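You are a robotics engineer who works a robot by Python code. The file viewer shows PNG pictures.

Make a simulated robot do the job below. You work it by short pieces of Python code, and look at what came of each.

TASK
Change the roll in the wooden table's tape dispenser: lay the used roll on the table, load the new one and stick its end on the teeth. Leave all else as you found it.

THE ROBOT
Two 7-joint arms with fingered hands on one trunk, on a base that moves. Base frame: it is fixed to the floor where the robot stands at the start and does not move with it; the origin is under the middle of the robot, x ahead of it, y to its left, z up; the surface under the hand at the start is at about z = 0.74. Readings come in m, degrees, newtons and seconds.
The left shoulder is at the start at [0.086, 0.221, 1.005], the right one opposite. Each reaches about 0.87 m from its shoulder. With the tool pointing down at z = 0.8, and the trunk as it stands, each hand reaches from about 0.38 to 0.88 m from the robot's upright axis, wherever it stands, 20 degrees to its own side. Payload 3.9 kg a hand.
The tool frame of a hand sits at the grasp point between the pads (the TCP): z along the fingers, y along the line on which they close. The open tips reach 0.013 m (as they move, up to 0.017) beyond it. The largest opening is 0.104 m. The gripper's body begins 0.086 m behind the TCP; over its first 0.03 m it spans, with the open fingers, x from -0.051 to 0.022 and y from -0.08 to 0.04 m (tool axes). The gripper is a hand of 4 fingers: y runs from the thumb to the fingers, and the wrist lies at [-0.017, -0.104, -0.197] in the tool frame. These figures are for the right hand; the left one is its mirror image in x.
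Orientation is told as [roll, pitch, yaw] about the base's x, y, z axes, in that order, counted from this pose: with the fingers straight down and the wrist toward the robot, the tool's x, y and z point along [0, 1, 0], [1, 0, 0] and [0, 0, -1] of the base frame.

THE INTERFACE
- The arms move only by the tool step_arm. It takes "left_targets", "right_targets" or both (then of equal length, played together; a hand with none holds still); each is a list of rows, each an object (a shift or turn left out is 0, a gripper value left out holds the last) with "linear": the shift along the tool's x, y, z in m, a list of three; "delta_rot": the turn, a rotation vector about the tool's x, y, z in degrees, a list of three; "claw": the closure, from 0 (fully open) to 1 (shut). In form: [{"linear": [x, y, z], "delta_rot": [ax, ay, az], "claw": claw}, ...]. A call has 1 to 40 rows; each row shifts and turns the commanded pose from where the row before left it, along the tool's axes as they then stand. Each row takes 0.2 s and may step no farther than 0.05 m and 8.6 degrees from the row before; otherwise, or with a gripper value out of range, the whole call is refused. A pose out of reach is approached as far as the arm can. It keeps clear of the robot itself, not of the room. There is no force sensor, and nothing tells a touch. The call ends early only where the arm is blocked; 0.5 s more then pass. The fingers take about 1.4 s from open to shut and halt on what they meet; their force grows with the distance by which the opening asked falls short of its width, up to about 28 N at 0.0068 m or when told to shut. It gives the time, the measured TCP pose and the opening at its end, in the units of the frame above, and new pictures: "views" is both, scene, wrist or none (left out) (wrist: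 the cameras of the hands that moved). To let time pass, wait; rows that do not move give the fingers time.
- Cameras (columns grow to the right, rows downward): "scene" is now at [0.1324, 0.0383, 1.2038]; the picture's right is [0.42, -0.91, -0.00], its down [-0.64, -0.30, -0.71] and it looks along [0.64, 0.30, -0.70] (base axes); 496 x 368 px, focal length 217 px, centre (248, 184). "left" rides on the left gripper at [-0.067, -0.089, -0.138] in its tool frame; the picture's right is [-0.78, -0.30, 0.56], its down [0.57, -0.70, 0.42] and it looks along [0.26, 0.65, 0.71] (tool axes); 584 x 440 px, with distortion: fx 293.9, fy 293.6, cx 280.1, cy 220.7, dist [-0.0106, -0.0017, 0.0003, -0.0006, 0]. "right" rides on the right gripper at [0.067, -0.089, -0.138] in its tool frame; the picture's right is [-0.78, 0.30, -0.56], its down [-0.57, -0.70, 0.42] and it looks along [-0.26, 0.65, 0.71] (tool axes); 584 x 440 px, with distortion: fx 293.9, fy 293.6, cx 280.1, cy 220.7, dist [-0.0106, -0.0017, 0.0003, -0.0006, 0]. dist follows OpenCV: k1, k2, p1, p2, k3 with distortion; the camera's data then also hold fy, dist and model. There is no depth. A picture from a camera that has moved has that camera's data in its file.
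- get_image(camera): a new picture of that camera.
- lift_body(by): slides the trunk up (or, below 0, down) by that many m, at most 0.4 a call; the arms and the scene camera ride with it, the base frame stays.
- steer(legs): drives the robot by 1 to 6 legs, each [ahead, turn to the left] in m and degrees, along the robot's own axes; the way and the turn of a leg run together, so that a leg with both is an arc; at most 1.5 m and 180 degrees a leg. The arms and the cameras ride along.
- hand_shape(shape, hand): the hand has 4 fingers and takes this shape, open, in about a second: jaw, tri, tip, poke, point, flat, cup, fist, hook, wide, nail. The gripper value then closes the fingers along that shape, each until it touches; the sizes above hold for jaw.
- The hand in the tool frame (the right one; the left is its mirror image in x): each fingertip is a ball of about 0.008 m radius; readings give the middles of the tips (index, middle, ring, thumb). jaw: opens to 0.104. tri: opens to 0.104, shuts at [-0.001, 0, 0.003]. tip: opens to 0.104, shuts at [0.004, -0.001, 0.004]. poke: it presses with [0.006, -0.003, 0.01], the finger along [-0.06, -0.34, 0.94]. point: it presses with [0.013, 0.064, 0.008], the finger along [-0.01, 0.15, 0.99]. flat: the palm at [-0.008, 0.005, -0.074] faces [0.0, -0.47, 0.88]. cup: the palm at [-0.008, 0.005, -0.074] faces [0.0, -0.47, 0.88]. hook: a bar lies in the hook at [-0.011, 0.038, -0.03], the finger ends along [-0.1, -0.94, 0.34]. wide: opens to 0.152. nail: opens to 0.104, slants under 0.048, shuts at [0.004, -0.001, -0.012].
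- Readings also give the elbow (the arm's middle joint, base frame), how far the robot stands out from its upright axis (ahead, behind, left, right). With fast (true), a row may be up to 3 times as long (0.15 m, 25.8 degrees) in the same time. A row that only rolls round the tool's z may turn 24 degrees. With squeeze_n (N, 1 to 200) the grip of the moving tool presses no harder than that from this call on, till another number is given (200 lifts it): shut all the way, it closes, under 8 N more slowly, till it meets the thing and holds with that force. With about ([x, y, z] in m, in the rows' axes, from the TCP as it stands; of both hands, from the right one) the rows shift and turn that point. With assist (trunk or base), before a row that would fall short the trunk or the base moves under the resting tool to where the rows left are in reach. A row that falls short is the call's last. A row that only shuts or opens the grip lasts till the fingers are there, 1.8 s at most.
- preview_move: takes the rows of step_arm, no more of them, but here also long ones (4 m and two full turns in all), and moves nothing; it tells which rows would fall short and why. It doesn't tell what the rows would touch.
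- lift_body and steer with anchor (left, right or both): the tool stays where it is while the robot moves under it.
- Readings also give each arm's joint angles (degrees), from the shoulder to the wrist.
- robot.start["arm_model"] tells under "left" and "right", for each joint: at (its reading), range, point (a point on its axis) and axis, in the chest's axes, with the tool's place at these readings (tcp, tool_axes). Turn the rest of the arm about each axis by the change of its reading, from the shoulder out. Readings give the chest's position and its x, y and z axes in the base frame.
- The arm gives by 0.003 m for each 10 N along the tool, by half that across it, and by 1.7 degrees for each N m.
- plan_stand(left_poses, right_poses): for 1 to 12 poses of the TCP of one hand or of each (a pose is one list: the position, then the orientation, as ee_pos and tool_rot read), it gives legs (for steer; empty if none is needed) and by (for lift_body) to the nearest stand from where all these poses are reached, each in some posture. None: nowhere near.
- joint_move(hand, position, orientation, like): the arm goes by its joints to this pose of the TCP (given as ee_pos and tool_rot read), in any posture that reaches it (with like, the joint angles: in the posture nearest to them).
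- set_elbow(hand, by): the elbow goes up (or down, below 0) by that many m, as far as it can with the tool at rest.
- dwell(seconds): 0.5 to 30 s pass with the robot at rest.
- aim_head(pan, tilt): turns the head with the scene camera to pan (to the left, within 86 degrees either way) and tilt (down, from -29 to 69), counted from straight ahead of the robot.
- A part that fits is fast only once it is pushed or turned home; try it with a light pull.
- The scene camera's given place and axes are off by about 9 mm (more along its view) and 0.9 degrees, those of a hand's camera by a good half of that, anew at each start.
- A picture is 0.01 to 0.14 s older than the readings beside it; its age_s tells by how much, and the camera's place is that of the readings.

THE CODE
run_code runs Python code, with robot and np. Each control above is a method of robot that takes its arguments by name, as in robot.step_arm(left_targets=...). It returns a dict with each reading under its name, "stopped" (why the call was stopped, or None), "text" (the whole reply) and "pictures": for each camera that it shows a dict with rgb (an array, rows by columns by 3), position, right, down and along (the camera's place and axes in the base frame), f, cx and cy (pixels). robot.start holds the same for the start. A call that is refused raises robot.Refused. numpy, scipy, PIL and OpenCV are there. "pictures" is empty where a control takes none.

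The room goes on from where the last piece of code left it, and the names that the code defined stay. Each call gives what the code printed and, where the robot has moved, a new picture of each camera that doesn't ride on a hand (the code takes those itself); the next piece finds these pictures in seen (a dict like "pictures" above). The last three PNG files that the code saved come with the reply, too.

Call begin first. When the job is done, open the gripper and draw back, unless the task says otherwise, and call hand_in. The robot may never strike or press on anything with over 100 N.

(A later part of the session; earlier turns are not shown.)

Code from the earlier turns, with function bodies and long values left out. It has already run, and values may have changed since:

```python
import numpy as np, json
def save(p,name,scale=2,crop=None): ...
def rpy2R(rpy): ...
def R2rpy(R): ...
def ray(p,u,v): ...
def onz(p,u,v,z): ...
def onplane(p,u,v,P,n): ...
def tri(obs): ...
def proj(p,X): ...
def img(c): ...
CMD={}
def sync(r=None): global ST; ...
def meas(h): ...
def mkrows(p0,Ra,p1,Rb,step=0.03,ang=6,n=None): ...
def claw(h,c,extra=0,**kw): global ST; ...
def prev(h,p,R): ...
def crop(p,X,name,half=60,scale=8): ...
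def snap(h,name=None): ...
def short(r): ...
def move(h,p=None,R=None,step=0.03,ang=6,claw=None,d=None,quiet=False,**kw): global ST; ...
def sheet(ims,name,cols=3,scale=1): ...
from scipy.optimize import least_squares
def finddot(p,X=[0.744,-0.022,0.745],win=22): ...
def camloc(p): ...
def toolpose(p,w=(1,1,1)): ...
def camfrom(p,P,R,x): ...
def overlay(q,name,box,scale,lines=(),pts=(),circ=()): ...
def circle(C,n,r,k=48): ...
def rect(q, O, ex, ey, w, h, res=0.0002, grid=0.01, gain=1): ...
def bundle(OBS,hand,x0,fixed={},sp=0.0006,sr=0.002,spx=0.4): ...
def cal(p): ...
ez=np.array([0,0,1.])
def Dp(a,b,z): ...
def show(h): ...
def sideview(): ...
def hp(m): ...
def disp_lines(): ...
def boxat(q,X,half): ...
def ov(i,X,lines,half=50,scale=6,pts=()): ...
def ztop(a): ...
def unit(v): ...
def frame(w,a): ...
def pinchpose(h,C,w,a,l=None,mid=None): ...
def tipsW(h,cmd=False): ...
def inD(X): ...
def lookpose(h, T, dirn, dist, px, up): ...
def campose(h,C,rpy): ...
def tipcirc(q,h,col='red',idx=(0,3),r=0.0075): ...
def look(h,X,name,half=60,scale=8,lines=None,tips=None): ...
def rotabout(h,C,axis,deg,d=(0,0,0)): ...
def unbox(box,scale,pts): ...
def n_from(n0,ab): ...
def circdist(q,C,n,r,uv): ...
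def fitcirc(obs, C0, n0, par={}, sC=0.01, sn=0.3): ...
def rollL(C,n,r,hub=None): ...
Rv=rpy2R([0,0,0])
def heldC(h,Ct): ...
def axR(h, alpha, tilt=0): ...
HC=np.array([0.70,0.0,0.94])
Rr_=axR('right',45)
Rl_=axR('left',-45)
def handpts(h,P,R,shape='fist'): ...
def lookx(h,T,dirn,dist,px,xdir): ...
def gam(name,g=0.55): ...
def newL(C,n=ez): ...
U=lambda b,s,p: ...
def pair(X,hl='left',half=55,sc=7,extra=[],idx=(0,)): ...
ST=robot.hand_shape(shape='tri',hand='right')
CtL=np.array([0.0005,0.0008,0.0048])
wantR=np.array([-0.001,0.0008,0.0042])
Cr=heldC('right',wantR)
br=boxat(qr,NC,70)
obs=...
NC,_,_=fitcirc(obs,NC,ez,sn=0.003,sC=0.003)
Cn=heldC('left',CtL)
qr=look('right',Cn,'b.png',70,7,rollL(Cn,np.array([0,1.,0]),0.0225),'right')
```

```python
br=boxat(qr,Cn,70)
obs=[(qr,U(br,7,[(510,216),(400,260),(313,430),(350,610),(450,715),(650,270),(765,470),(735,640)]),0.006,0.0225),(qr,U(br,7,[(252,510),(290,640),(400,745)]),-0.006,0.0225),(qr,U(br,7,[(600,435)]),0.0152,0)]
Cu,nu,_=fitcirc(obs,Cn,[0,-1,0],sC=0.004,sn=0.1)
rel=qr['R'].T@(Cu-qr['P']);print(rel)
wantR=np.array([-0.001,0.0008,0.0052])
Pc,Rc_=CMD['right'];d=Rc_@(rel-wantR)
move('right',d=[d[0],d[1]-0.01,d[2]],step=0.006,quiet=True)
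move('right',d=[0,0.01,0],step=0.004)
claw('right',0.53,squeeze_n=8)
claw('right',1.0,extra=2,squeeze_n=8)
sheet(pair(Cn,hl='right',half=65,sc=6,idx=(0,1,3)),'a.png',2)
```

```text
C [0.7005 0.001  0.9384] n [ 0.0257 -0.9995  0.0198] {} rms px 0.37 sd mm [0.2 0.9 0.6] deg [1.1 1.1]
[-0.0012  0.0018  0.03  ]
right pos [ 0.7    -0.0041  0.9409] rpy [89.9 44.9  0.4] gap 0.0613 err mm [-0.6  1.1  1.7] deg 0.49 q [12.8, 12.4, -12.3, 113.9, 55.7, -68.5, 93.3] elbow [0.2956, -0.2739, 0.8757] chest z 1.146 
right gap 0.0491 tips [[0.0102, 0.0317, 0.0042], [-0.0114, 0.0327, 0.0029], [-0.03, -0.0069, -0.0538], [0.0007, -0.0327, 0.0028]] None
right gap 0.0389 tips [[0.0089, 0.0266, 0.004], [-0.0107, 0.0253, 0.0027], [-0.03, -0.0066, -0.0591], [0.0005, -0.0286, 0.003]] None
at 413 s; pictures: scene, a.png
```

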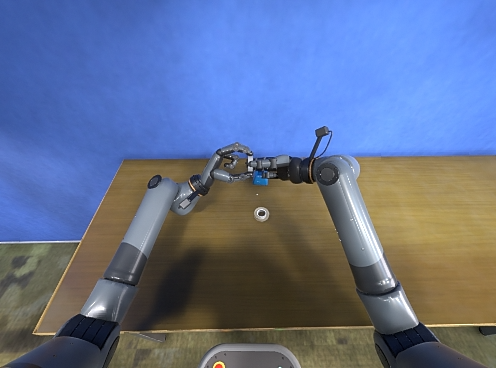

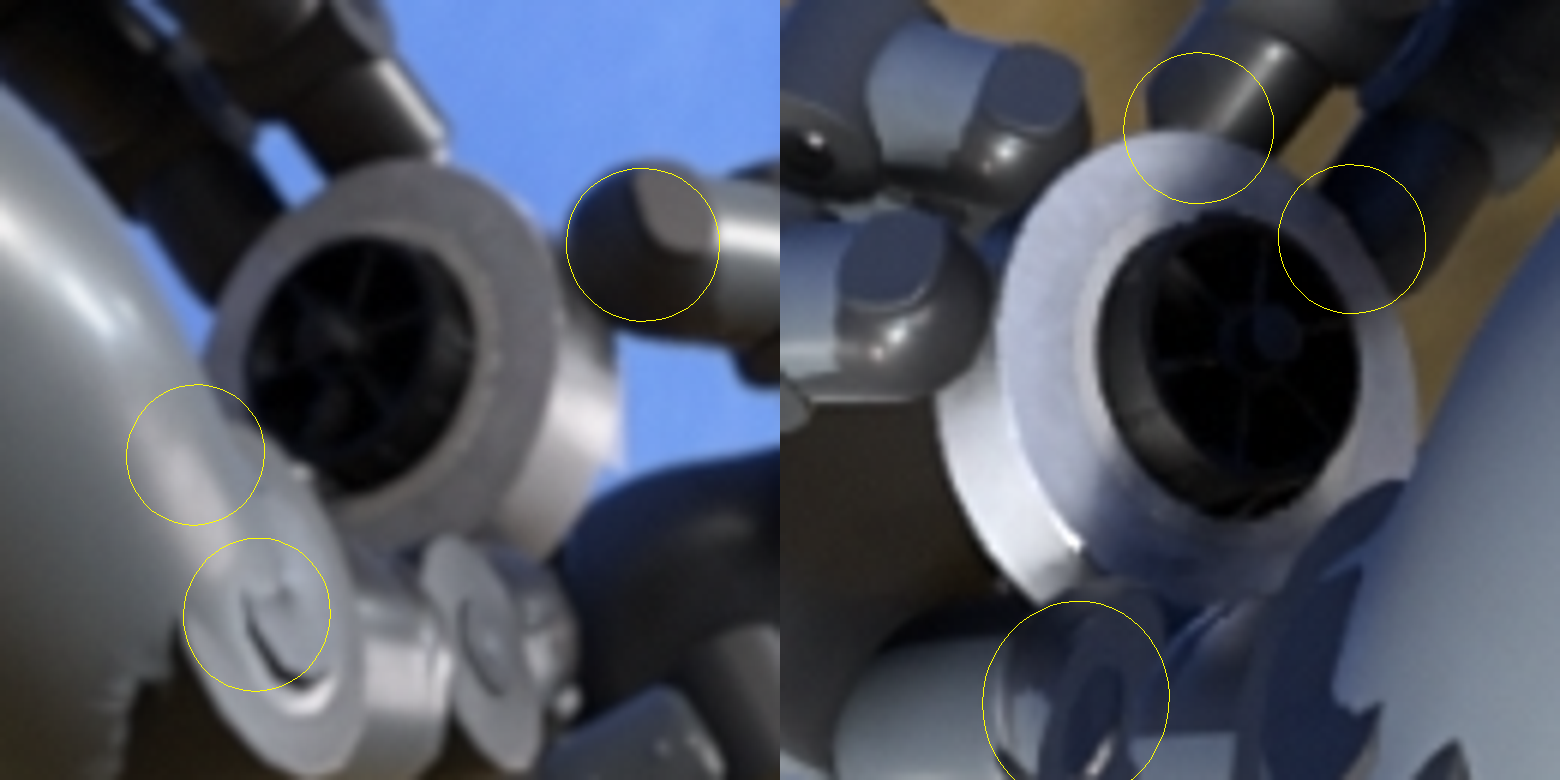

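```python
claw('left',0.42,extra=1)
move('left',d=[0,0.03,0],step=0.006,quiet=True)
move('left',d=[0,0.09,0],step=0.02,quiet=True)
CtR=np.array([-0.0008,0.0005,0.0035])
move('right',[0.68,-0.05,0.88],Rv,step=0.02,ang=4)
move('right',NC+[0,0,0.035]-Rv@CtR,Rv,step=0.015)
move('left',[0.70,0.13,0.87],[-55,-15,-20],step=0.02,ang=5)
move('left',[0.69,0.06,0.80],[-55,-15,-20],step=0.02)
Cn=heldC('right',CtR);Xc=NC+[0,0,0.018]
ql=look('left',Xc,'b.png',60,8,None,None)
qr=look('right',Xc,'a.png',80,6,None,None)
```

```text
left gap 0.0597 tips [[-0.01, 0.0381, 0.0045], [0.0111, 0.0382, 0.0042], [0.0297, -0.0068, -0.055], [-0.0003, -0.0392, 0.0026]] None
right pos [ 0.6802 -0.0483  0.8816] rpy [-0.2  0.   0.2] gap 0.0359 err mm [0.2 1.7 1.6] deg 0.28 q [38.0, 34.9, -50.5, 117.1, 19.2, -91.5, 65.6] elbow [0.4015, -0.3481, 0.9725] chest z 1.1468 
right pos [ 0.6644 -0.0362  0.7891] rpy [-0.2  0.1  0.2] gap 0.0359 err mm [0.8 0.  1.3] deg 0.3 q [31.9, 33.0, -58.7, 110.5, 9.6, -81.7, 70.1] elbow [0.3748, -0.3421, 0.946] chest z 1.1465 
left pos [0.7022 0.1331 0.8729] rpy [-55.1 -14.9 -20. ] gap 0.0596 err mm [2.2 3.1 2.9] deg 0.14 q [17.7, 52.3, -21.7, 99.8, 113.7, -42.3, -6.6] elbow [0.3077, 0.4385, 0.9848] chest z 1.1467 
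left pos [0.6916 0.0617 0.802 ] rpy [-55.1 -15.  -20. ] gap 0.0596 err mm [1.6 1.7 2. ] deg 0.1 q [18.1, 42.5, -30.5, 96.1, 106.0, -35.1, -9.3] elbow [0.3128, 0.3992, 0.9461] chest z 1.1467
at 429 s; pictures: scene, b.png, a.png
```

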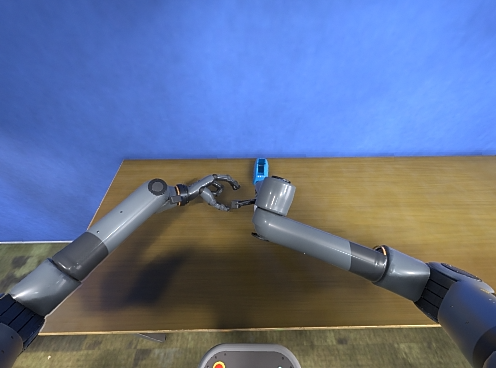

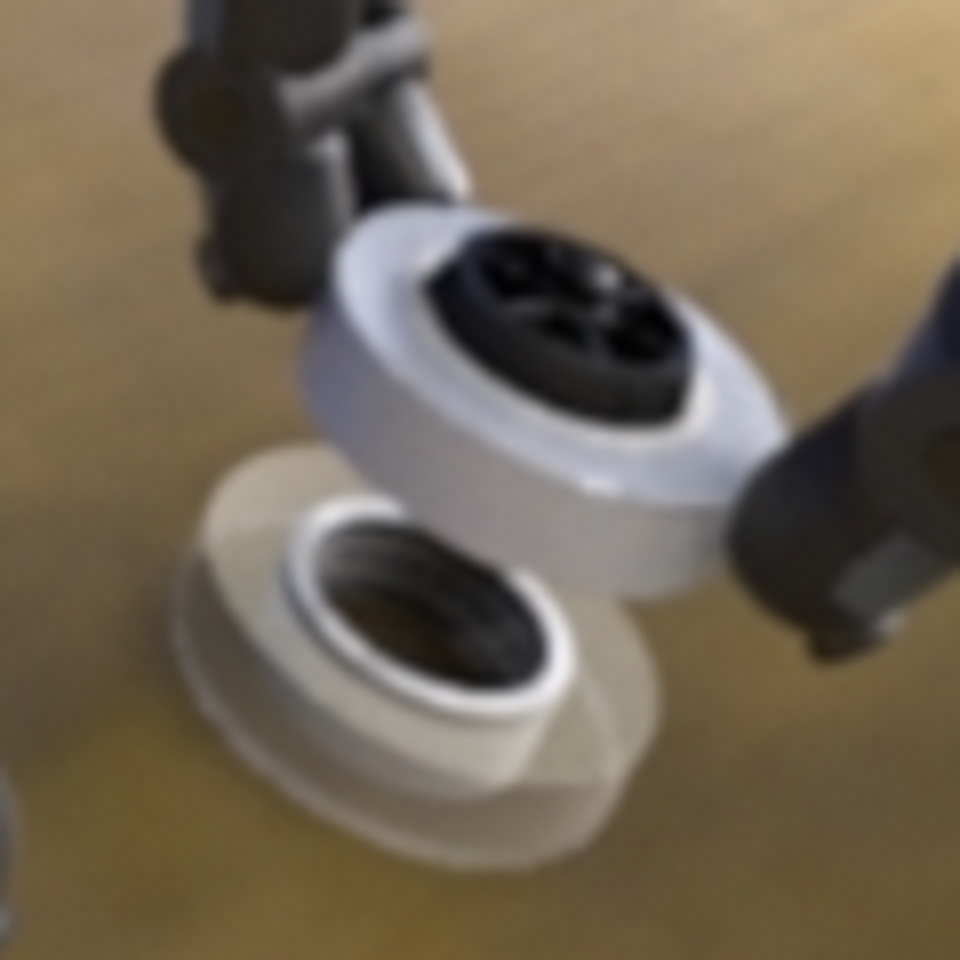

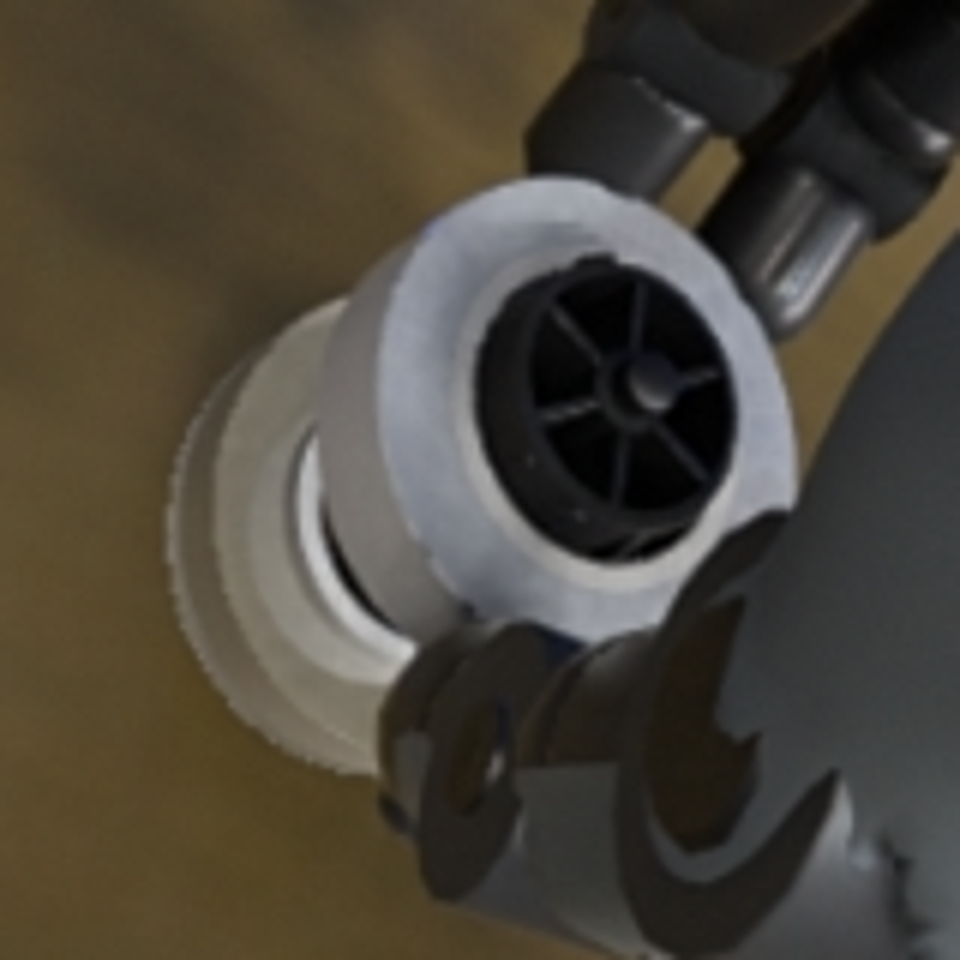

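```python
bl=boxat(ql,Xc,60);br=boxat(qr,Xc,80)
obsU=[(qr,U(br,6,[(560,176),(450,215),(378,370),(410,530),(470,610),(700,240),(797,470)]),0.006,0.0225),(qr,U(br,6,[(350,295),(318,430),(345,545),(410,635)]),-0.006,0.0225),(qr,U(br,6,[(657,385)]),0.0152,0),
(ql,U(bl,8,[(410,205),(333,265),(400,380),(590,487),(700,503),(785,430),(700,310)]),0.006,0.0225),(ql,U(bl,8,[(300,370),(400,500),(640,600),(710,570)]),-0.006,0.0225)]
obsN=[(qr,U(br,6,[(166,510),(200,660),(330,768),(200,400)]),-0.006,0.0242),(qr,U(br,6,[(300,320),(215,500),(260,660)]),0.006,0.0242),(qr,U(br,6,[(298,490),(330,600),(400,650)]),0.006,0.01525),(qr,U(br,6,[(325,515),(355,590),(400,630)]),0.006,0.0128),
(ql,U(bl,8,[(315,555),(380,645),(490,688),(545,640),(380,518)]),0.006,0.0128),(ql,U(bl,8,[(288,550),(360,665),(490,716),(575,650),(350,494)]),0.006,0.01525),(ql,U(bl,8,[(168,620),(290,790),(490,868)]),-0.006,0.0242),(ql,U(bl,8,[(290,443),(200,520),(660,700),(620,600)]),0.006,0.0242)]
Cu,nu,_=fitcirc(obsU,Cn,ez);Cw,nw,_=fitcirc(obsN,NC,ez,sn=0.005)
dd=Cu-nu*0.0115-Cw;print('diff',Cu-Cw,dd)
move('right',d=[-dd[0],-dd[1],-(Cu-Cw)[2]+0.020],step=0.003)
a=[];b=[]
for dz in [0.003,0.002,0.002,0.002]:
    move('right',d=[0,0,-dz],step=0.001)
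    l,r_=pair(NC+[0,0,0.01],hl=None,half=55,sc=4);a.append(l);b.append(r_)
sheet(a+b,'a.png',len(a))
```

```text
C [ 0.6662 -0.0365  0.7819] n [-0.041   0.0102  0.9991] {} rms px 1.55 sd mm [0.3 0.2 0.4] deg [0.6 0.9]
C [ 0.6659 -0.0393  0.7447] n [ 0.0058 -0.002   1.    ] {} rms px 1.3 sd mm [0.2 0.3 0.5] deg [0.5 0.3]
diff [0.0004 0.0028 0.0372] [0.0008 0.0027 0.0257]
right pos [ 0.6638 -0.0391  0.7715] rpy [-0.1  0.   0.2] gap 0.0358 err mm [ 1.  -0.1  0.9] deg 0.22 q [31.2, 33.7, -60.2, 109.0, 8.6, -78.9, 71.2] elbow [0.3697, -0.3501, 0.9414] chest z 1.1466 
right pos [ 0.664  -0.0391  0.7689] rpy [-0.1  0.   0.2] gap 0.0358 err mm [ 1.2 -0.1  1.3] deg 0.22 q [31.1, 33.5, -60.4, 108.6, 8.3, -78.7, 71.3] elbow [0.3699, -0.347, 0.9414] chest z 1.1467 
right pos [ 0.6645 -0.038   0.7677] rpy [-0.1  0.   0.2] gap 0.0359 err mm [1.7 1.  2.1] deg 0.22 q [31.1, 33.4, -60.4, 108.4, 8.2, -78.5, 71.3] elbow [0.37, -0.3448, 0.9403] chest z 1.1467 
right pos [ 0.6642 -0.038   0.7674] rpy [-0.1 -0.1  0.2] gap 0.0359 err mm [1.4 1.  3.8] deg 0.24 q [31.0, 33.4, -60.5, 108.4, 8.0, -78.5, 71.4] elbow [0.37, -0.3448, 0.9403] chest z 1.1467 
right pos [ 0.6645 -0.0375  0.7657] rpy [-0.1 -0.1  0.2] gap 0.0359 err mm [1.7 1.5 4.1] deg 0.24 q [31.0, 33.3, -60.5, 108.1, 8.0, -78.2, 71.4] elbow [0.3695, -0.3449, 0.9392] chest z 1.1469
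at 433 s; pictures: scene, a.png
```

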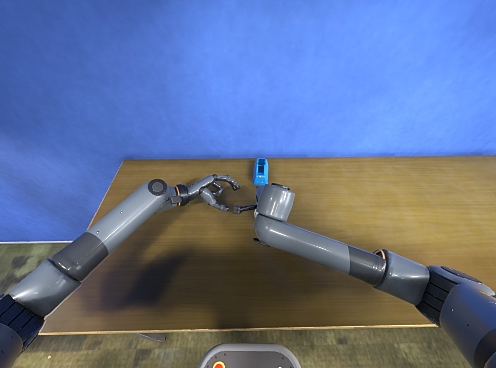

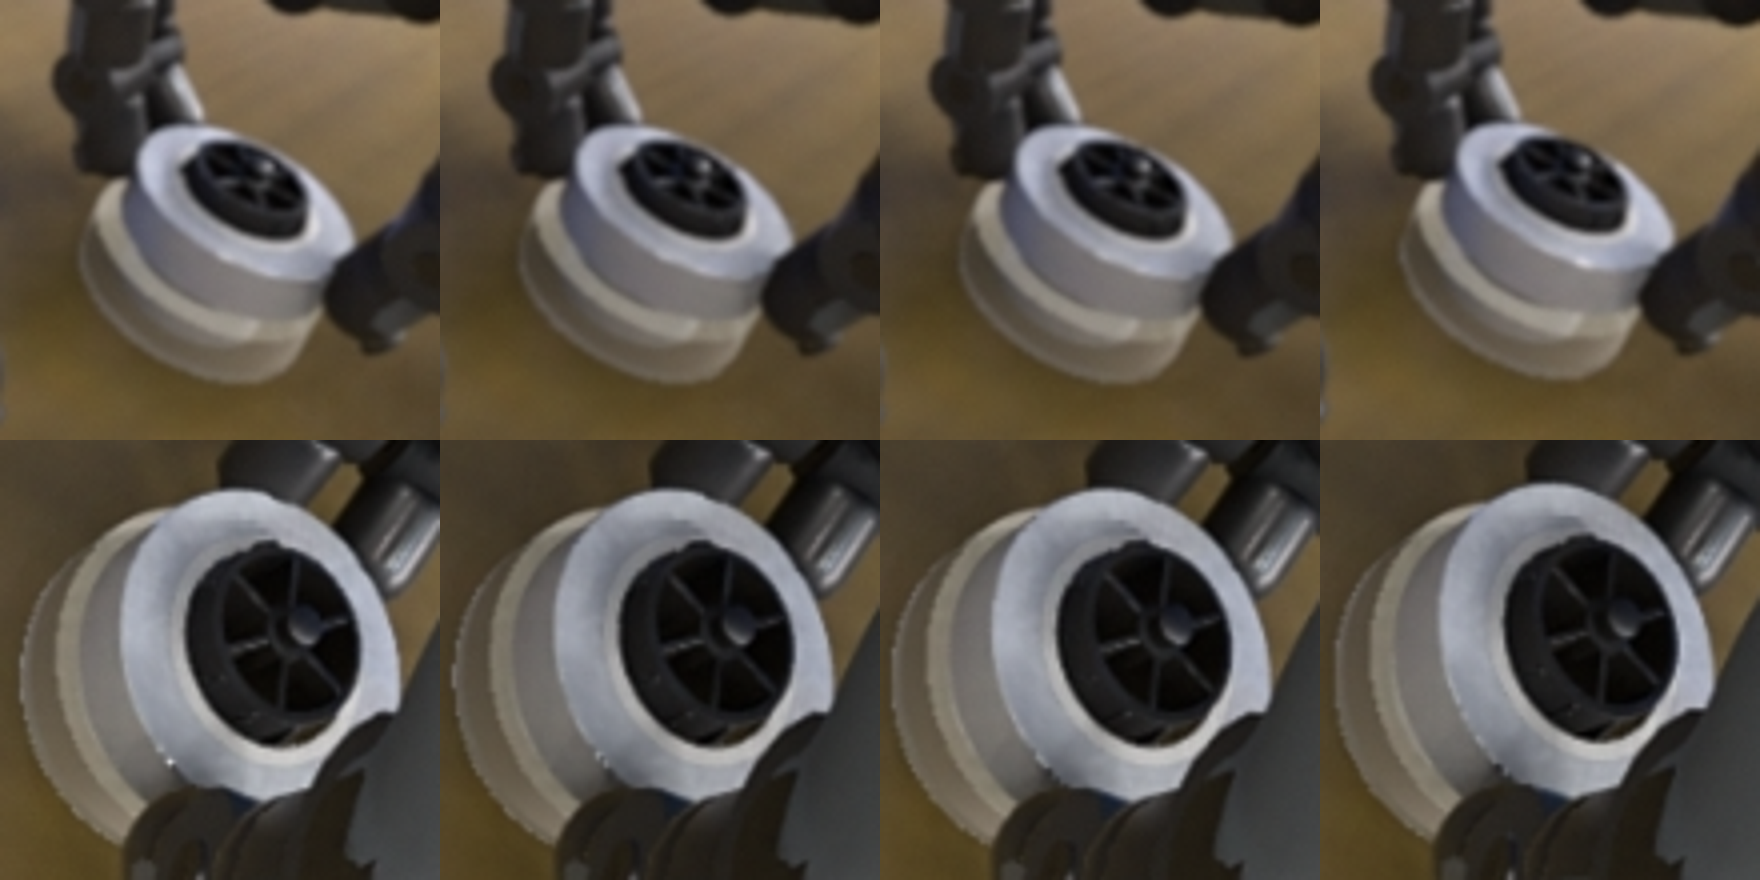

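```python
move('right',d=[0,0,0.008],step=0.002)
Xc=NC+[0,0,0.01]
ql=look('left',Xc,'b.png',45,11,None,None)
qr=look('right',Xc,'a.png',62,8,None,None)
```

```text
right pos [ 0.6626 -0.0372  0.7704] rpy [-0.1  0.   0.2] gap 0.0356 err mm [-0.2  1.8  0.8] deg 0.22 q [31.1, 33.4, -60.1, 108.8, 8.4, -79.1, 71.1] elbow [0.3693, -0.343, 0.9419] chest z 1.1469
at 434 s; pictures: scene, b.png, a.png
```

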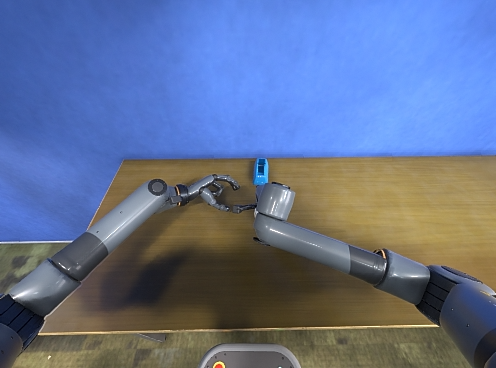

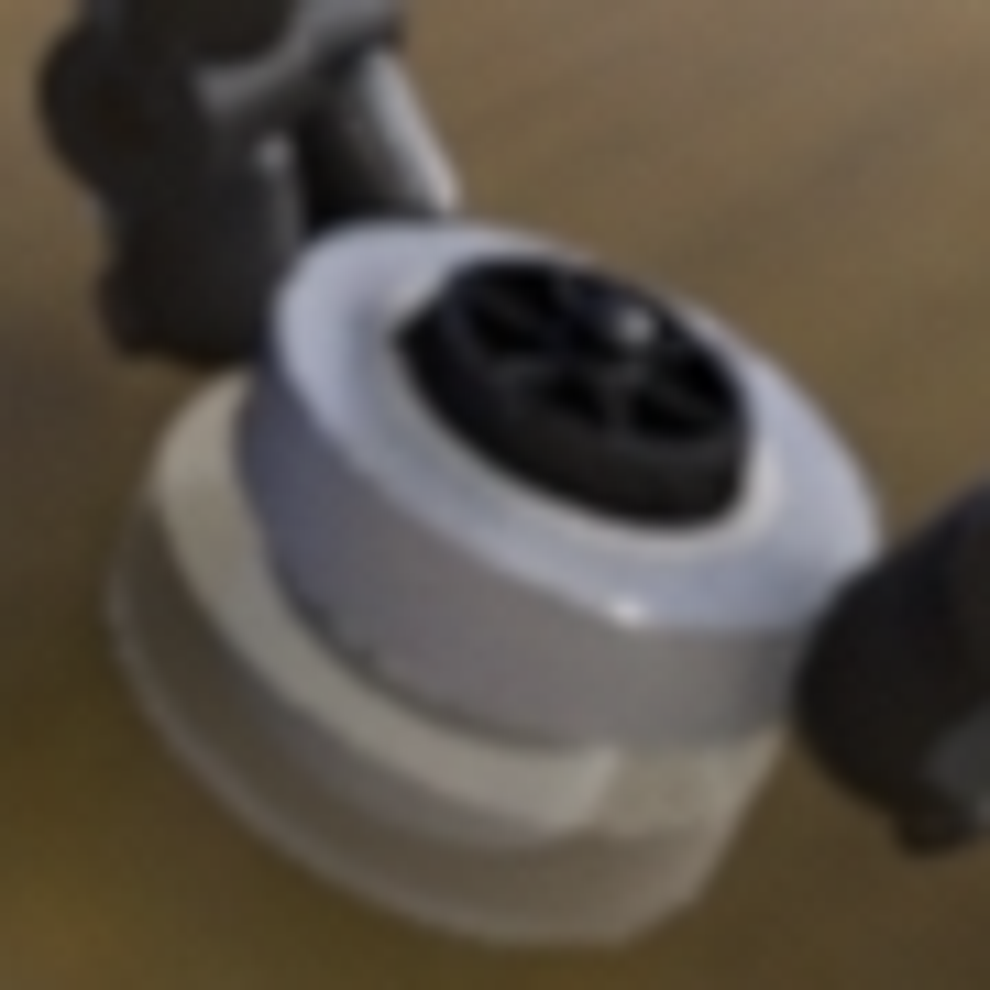

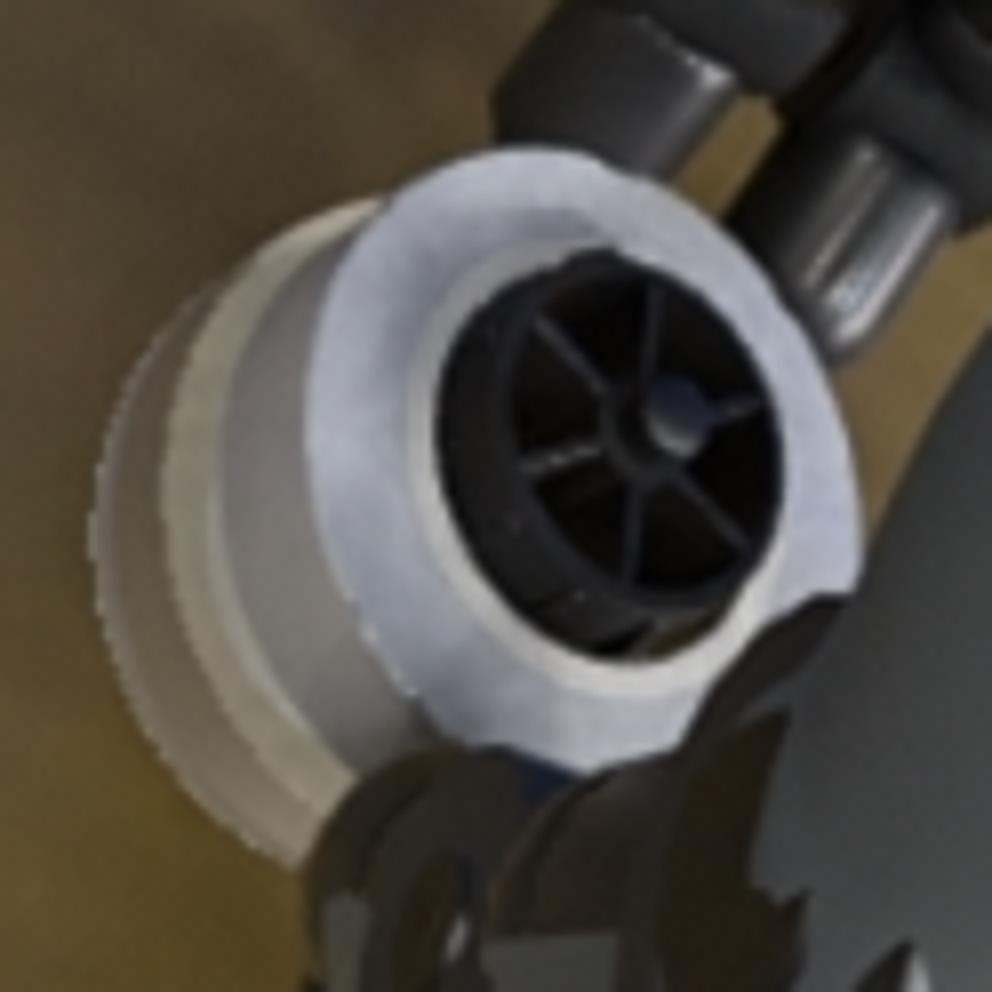

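```python
Xc=NC+np.array([0,0,0.012])
ql=look('left',Xc,'l.png',half=45,scale=11)
qr=look('right',Xc,'r.png',half=62,scale=8)
p=robot.get_image(camera='scene')
pp=p['pictures']['scene'] if 'pictures' in p else p
save(pp,'s.png',2)
print(NC, meas('right')[0])
```

```text
[ 0.6641 -0.037   0.7493] [ 0.6626 -0.0372  0.7704]
at 434 s; pictures: l.png, r.png, s.png
```

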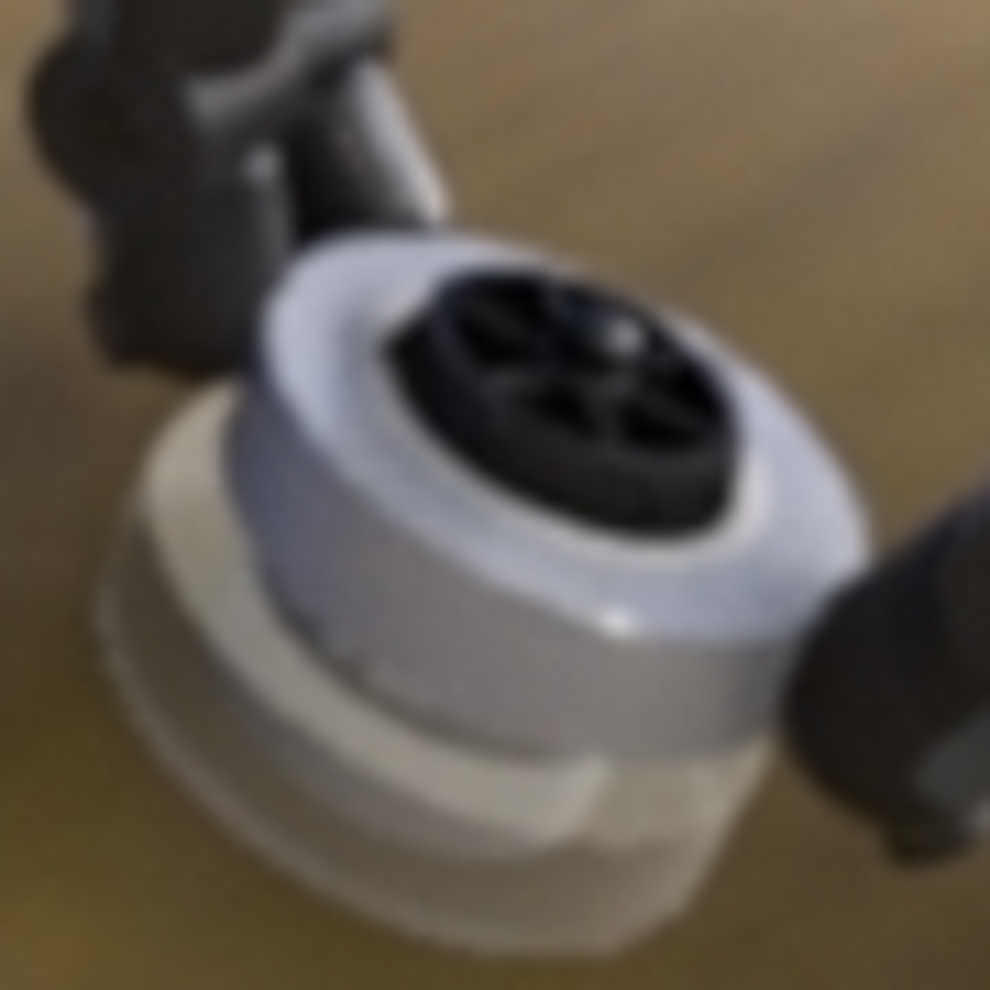

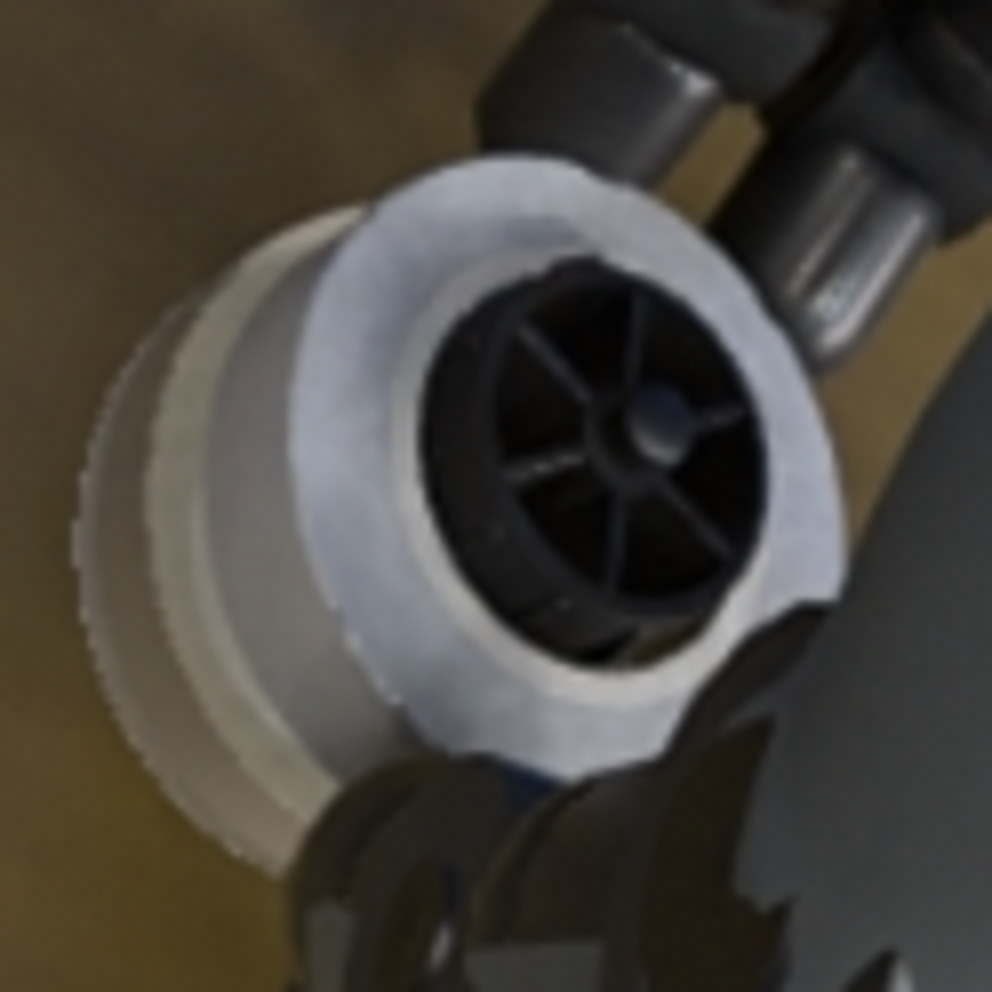

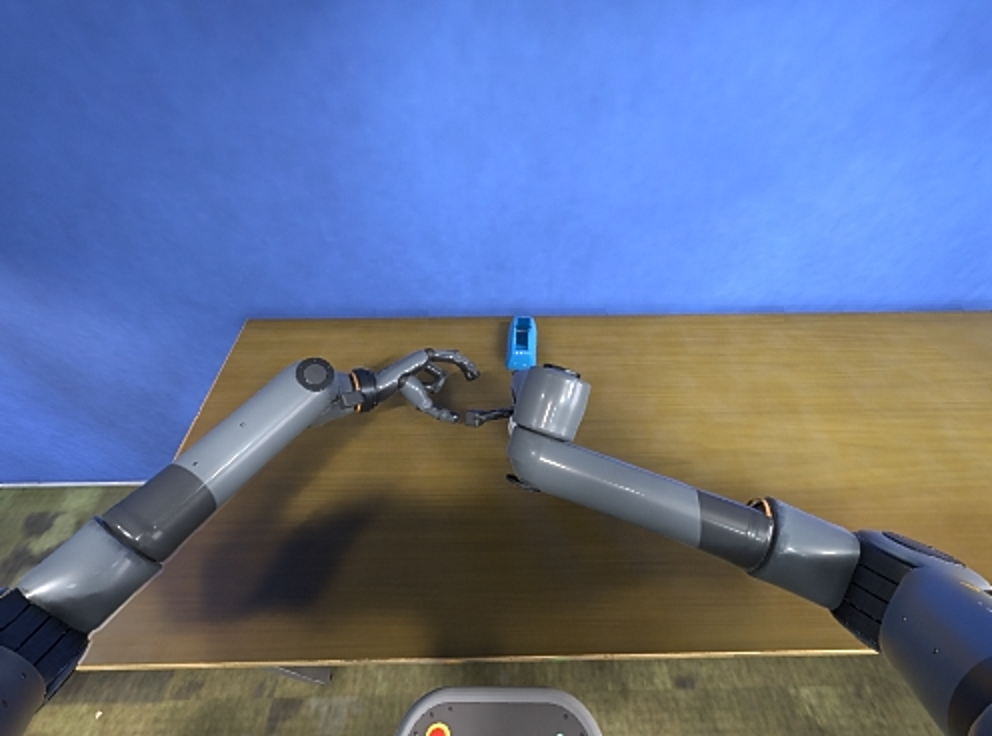

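```python
bl=boxat(ql,Xc,45);br=boxat(qr,Xc,62)
obsR={'ht':unbox(br,8,[(510,153),(400,190),(330,260),(295,370),(290,450),(310,560),(350,650),(420,735),(845,540),(820,400),(770,310),(700,220),(600,172)]),
'nt':unbox(br,8,[(350,208),(270,250),(200,330),(160,420),(145,500),(160,610),(210,715),(290,810)]),
'nb':unbox(br,8,[(150,340),(100,420),(75,530),(85,640),(130,740),(200,820),(270,870)]),
'hb':unbox(br,8,[(320,250),(250,325),(212,420),(205,510),(225,620),(280,720),(335,780)])}
obsL={'ht':unbox(bl,11,[(262,330),(280,270),(360,230),(450,238),(560,268),(700,330),(800,420),(868,540),(850,590),(780,630),(680,640),(560,610),(430,540),(330,455),(275,385)]),
'hb':unbox(bl,11,[(228,440),(240,520),(290,610),(380,690),(500,745),(600,760),(720,755)]),
'nt':unbox(bl,11,[(230,385),(170,420),(145,480),(160,560),(220,650),(320,740),(430,805)]),
'nb':unbox(bl,11,[(100,610),(120,690),(200,790),(320,885),(450,938),(560,955)])}
H0=heldC('right',CtR)
def res(x):
    H=H0+x[0:3];N=NC+x[3:6];n=n_from(ez,x[9:11]);o=[]
    for q,ob,off in((qr,obsR,0*ez),(ql,obsL,x[6:9])):
        o.append(circdist(q,H+off+n*0.006,n,0.0225,ob['ht']))
        o.append(circdist(q,H+off-n*0.006,n,0.0225,ob['hb']))
        o.append(circdist(q,N+off+ez*0.006,ez,0.0242,ob['nt']))
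        o.append(circdist(q,N+off-ez*0.006,ez,0.0242,ob['nb']))
    return np.concatenate([np.concatenate(o)/0.4,x[0:3]/0.003,x[3:6]/np.array([0.005,0.005,0.002]),x[6:9]/0.003,x[9:11]/0.1])
s=least_squares(res,np.zeros(11),x_scale=np.r_[[0.001]*9,0.03,0.03],loss='soft_l1')
H=H0+s.x[:3];N=NC+s.x[3:6];n=n_from(ez,s.x[9:11])
print(H,N,'H-N mm',(H-N)*1000,'off',s.x[6:9]*1000,'n',n,'rms',0.4*np.sqrt(np.mean(s.fun**2)))
a=np.array(overlay(qr,None,br,8,lines=rollL(H,n,0.0225)+newL(N)));b=np.array(overlay(ql,None,bl,11,lines=rollL(H+s.x[6:9],n,0.0225)+newL(N+s.x[6:9])))
sheet([a[:990,:990],b],'a.png',2,0.8)
```

```text
[ 0.6632 -0.0373  0.7663] [ 0.6647 -0.0375  0.7477] H-N mm [-1.525   0.2237 18.5752] off [-0.1466 -0.4028 -2.7376] n [ 0.0189 -0.0004  0.9998] rms 0.40738192503690257
at 434 s; pictures: a.png
```

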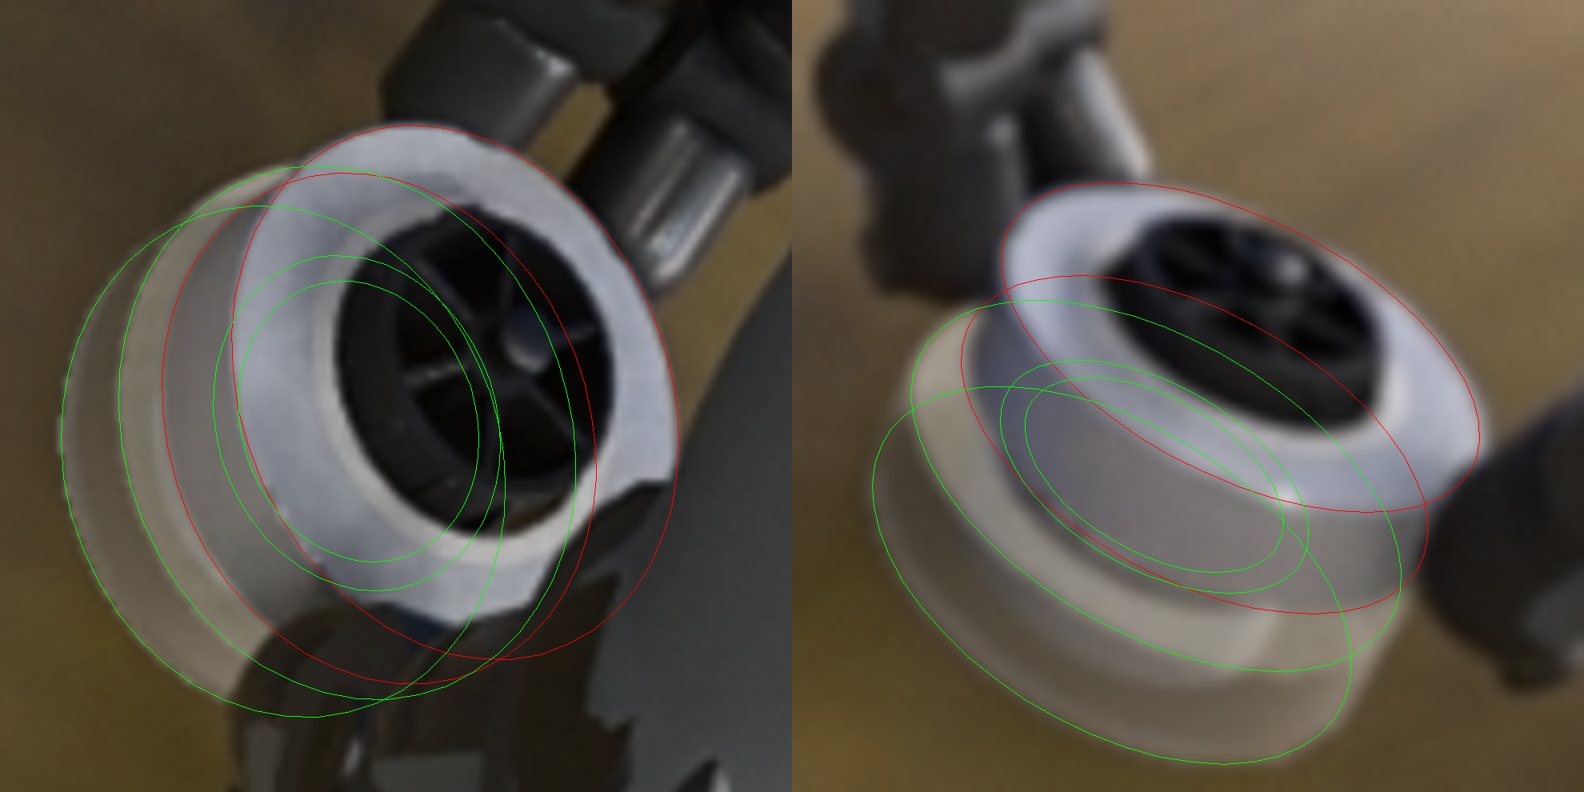

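```python
NC=N.copy()
move('right',d=[0.0017,-0.0002,0]);
for i in range(4):
    move('right',d=[0,0,-0.002],quiet=True);p,_=meas('right');print(np.round(p,4),np.round((p-CMD['right'][0])*1000,1))
ql=look('left',Xc,'l.png',half=45,scale=11)
qr=look('right',Xc,'r.png',half=62,scale=8)
```

```text
right pos [ 0.6646 -0.0401  0.7712] rpy [-0.1  0.   0.2] gap 0.0356 err mm [ 0.1 -0.9  1.6] deg 0.22 q [31.1, 33.5, -60.0, 108.7, 8.5, -78.9, 71.0] elbow [0.3693, -0.343, 0.9419] chest z 1.1469 
[ 0.6648 -0.0387  0.7677] [0.3 0.5 0.1]
[ 0.6656 -0.0384  0.7668] [1.1 0.8 1.2]
[ 0.665  -0.0396  0.7657] [ 0.5 -0.4  2.1]
[ 0.6646 -0.0376  0.7635] [0.1 1.6 1.9]
at 436 s; pictures: scene, l.png, r.png
```

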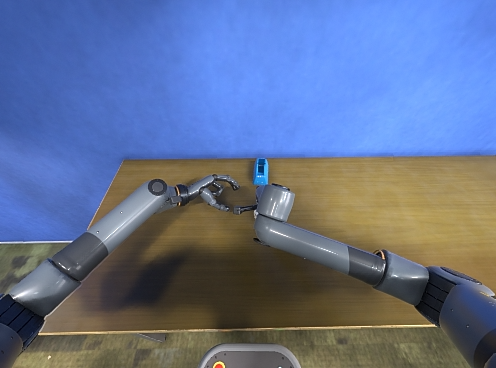

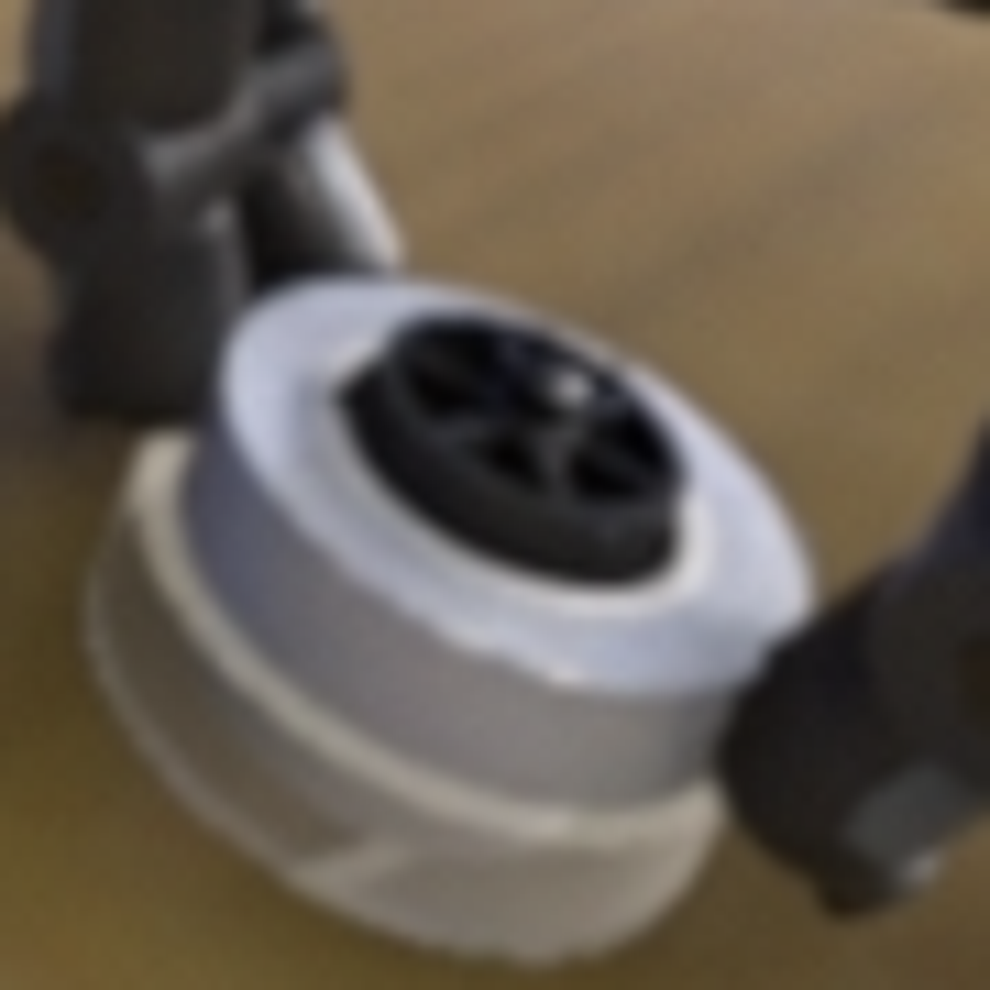

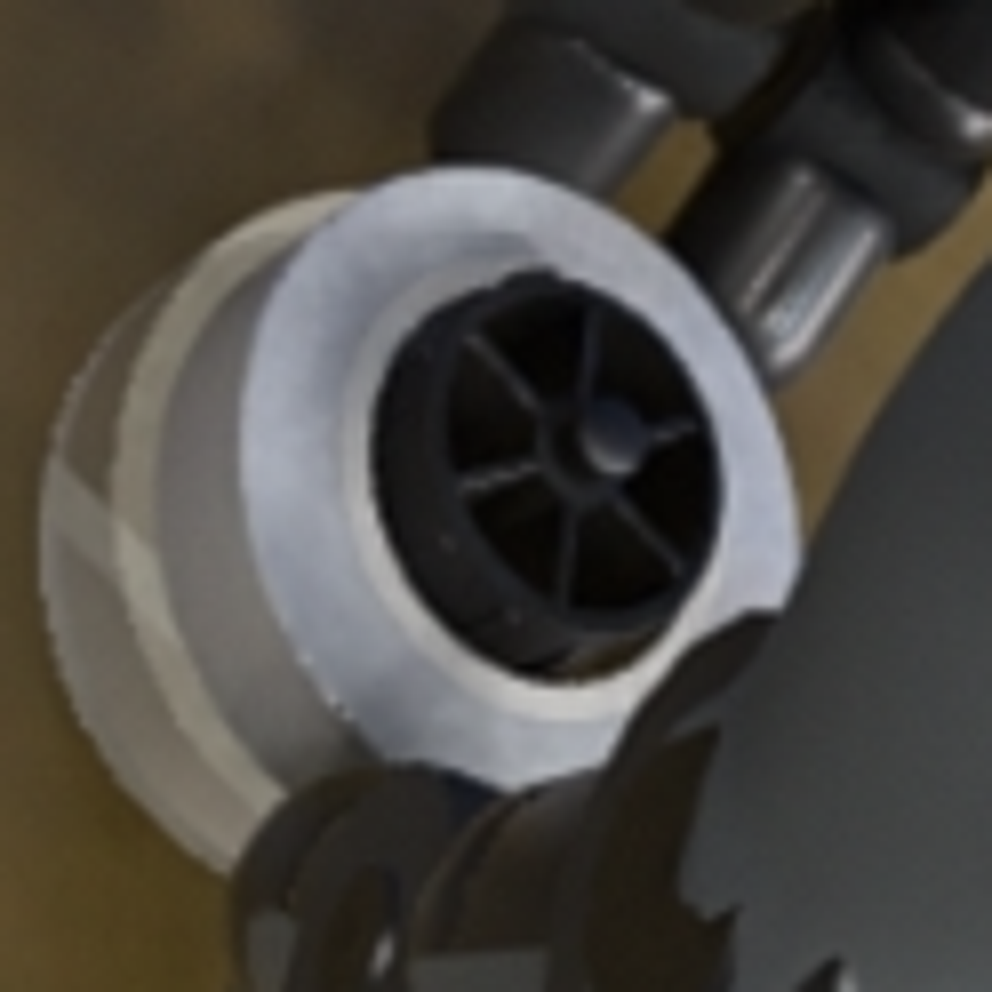

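```python
move('right',d=[0,0,0.001],quiet=True)
claw('right',0.45,extra=3)
move('right',d=[0,0,0.03],step=0.01)
qr=look('right',Xc,'r.png',half=55,scale=9)
ql=look('left',Xc,'l.png',half=45,scale=11)
move('right',d=[0,0,0.03])
ST=robot.hand_shape(shape='poke',hand='right')
claw('right',0.0,extra=3,squeeze_n=200)
```

```text
right gap 0.0581 tips [[0.0098, 0.036, 0.0034], [-0.0113, 0.0357, 0.0041], [-0.0299, -0.0073, -0.0539], [0.0004, -0.0374, 0.0029]] None
right pos [ 0.6653 -0.0392  0.7939] rpy [-0.2 -0.1  0.1] gap 0.0581 err mm [ 0.8 -0.   1.3] deg 0.24 q [32.6, 34.2, -58.8, 111.5, 10.5, -81.9, 70.5] elbow [0.3769, -0.3488, 0.9434] chest z 1.1465 
right pos [ 0.6629 -0.0385  0.8226] rpy [-0.1  0.   0.2] gap 0.0581 err mm [-1.6  0.7 -0. ] deg 0.22 q [33.7, 34.5, -56.6, 114.7, 12.7, -85.8, 69.3] elbow [0.3816, -0.3511, 0.9542] chest z 1.1465 
right gap 0.0002 tips [[0.006, -0.0075, -0.0004], [-0.0109, -0.0037, -0.0452], [-0.0304, -0.0077, -0.054], [0.017, -0.0018, -0.0352]] None
at 443 s; pictures: scene, r.png, l.png
```

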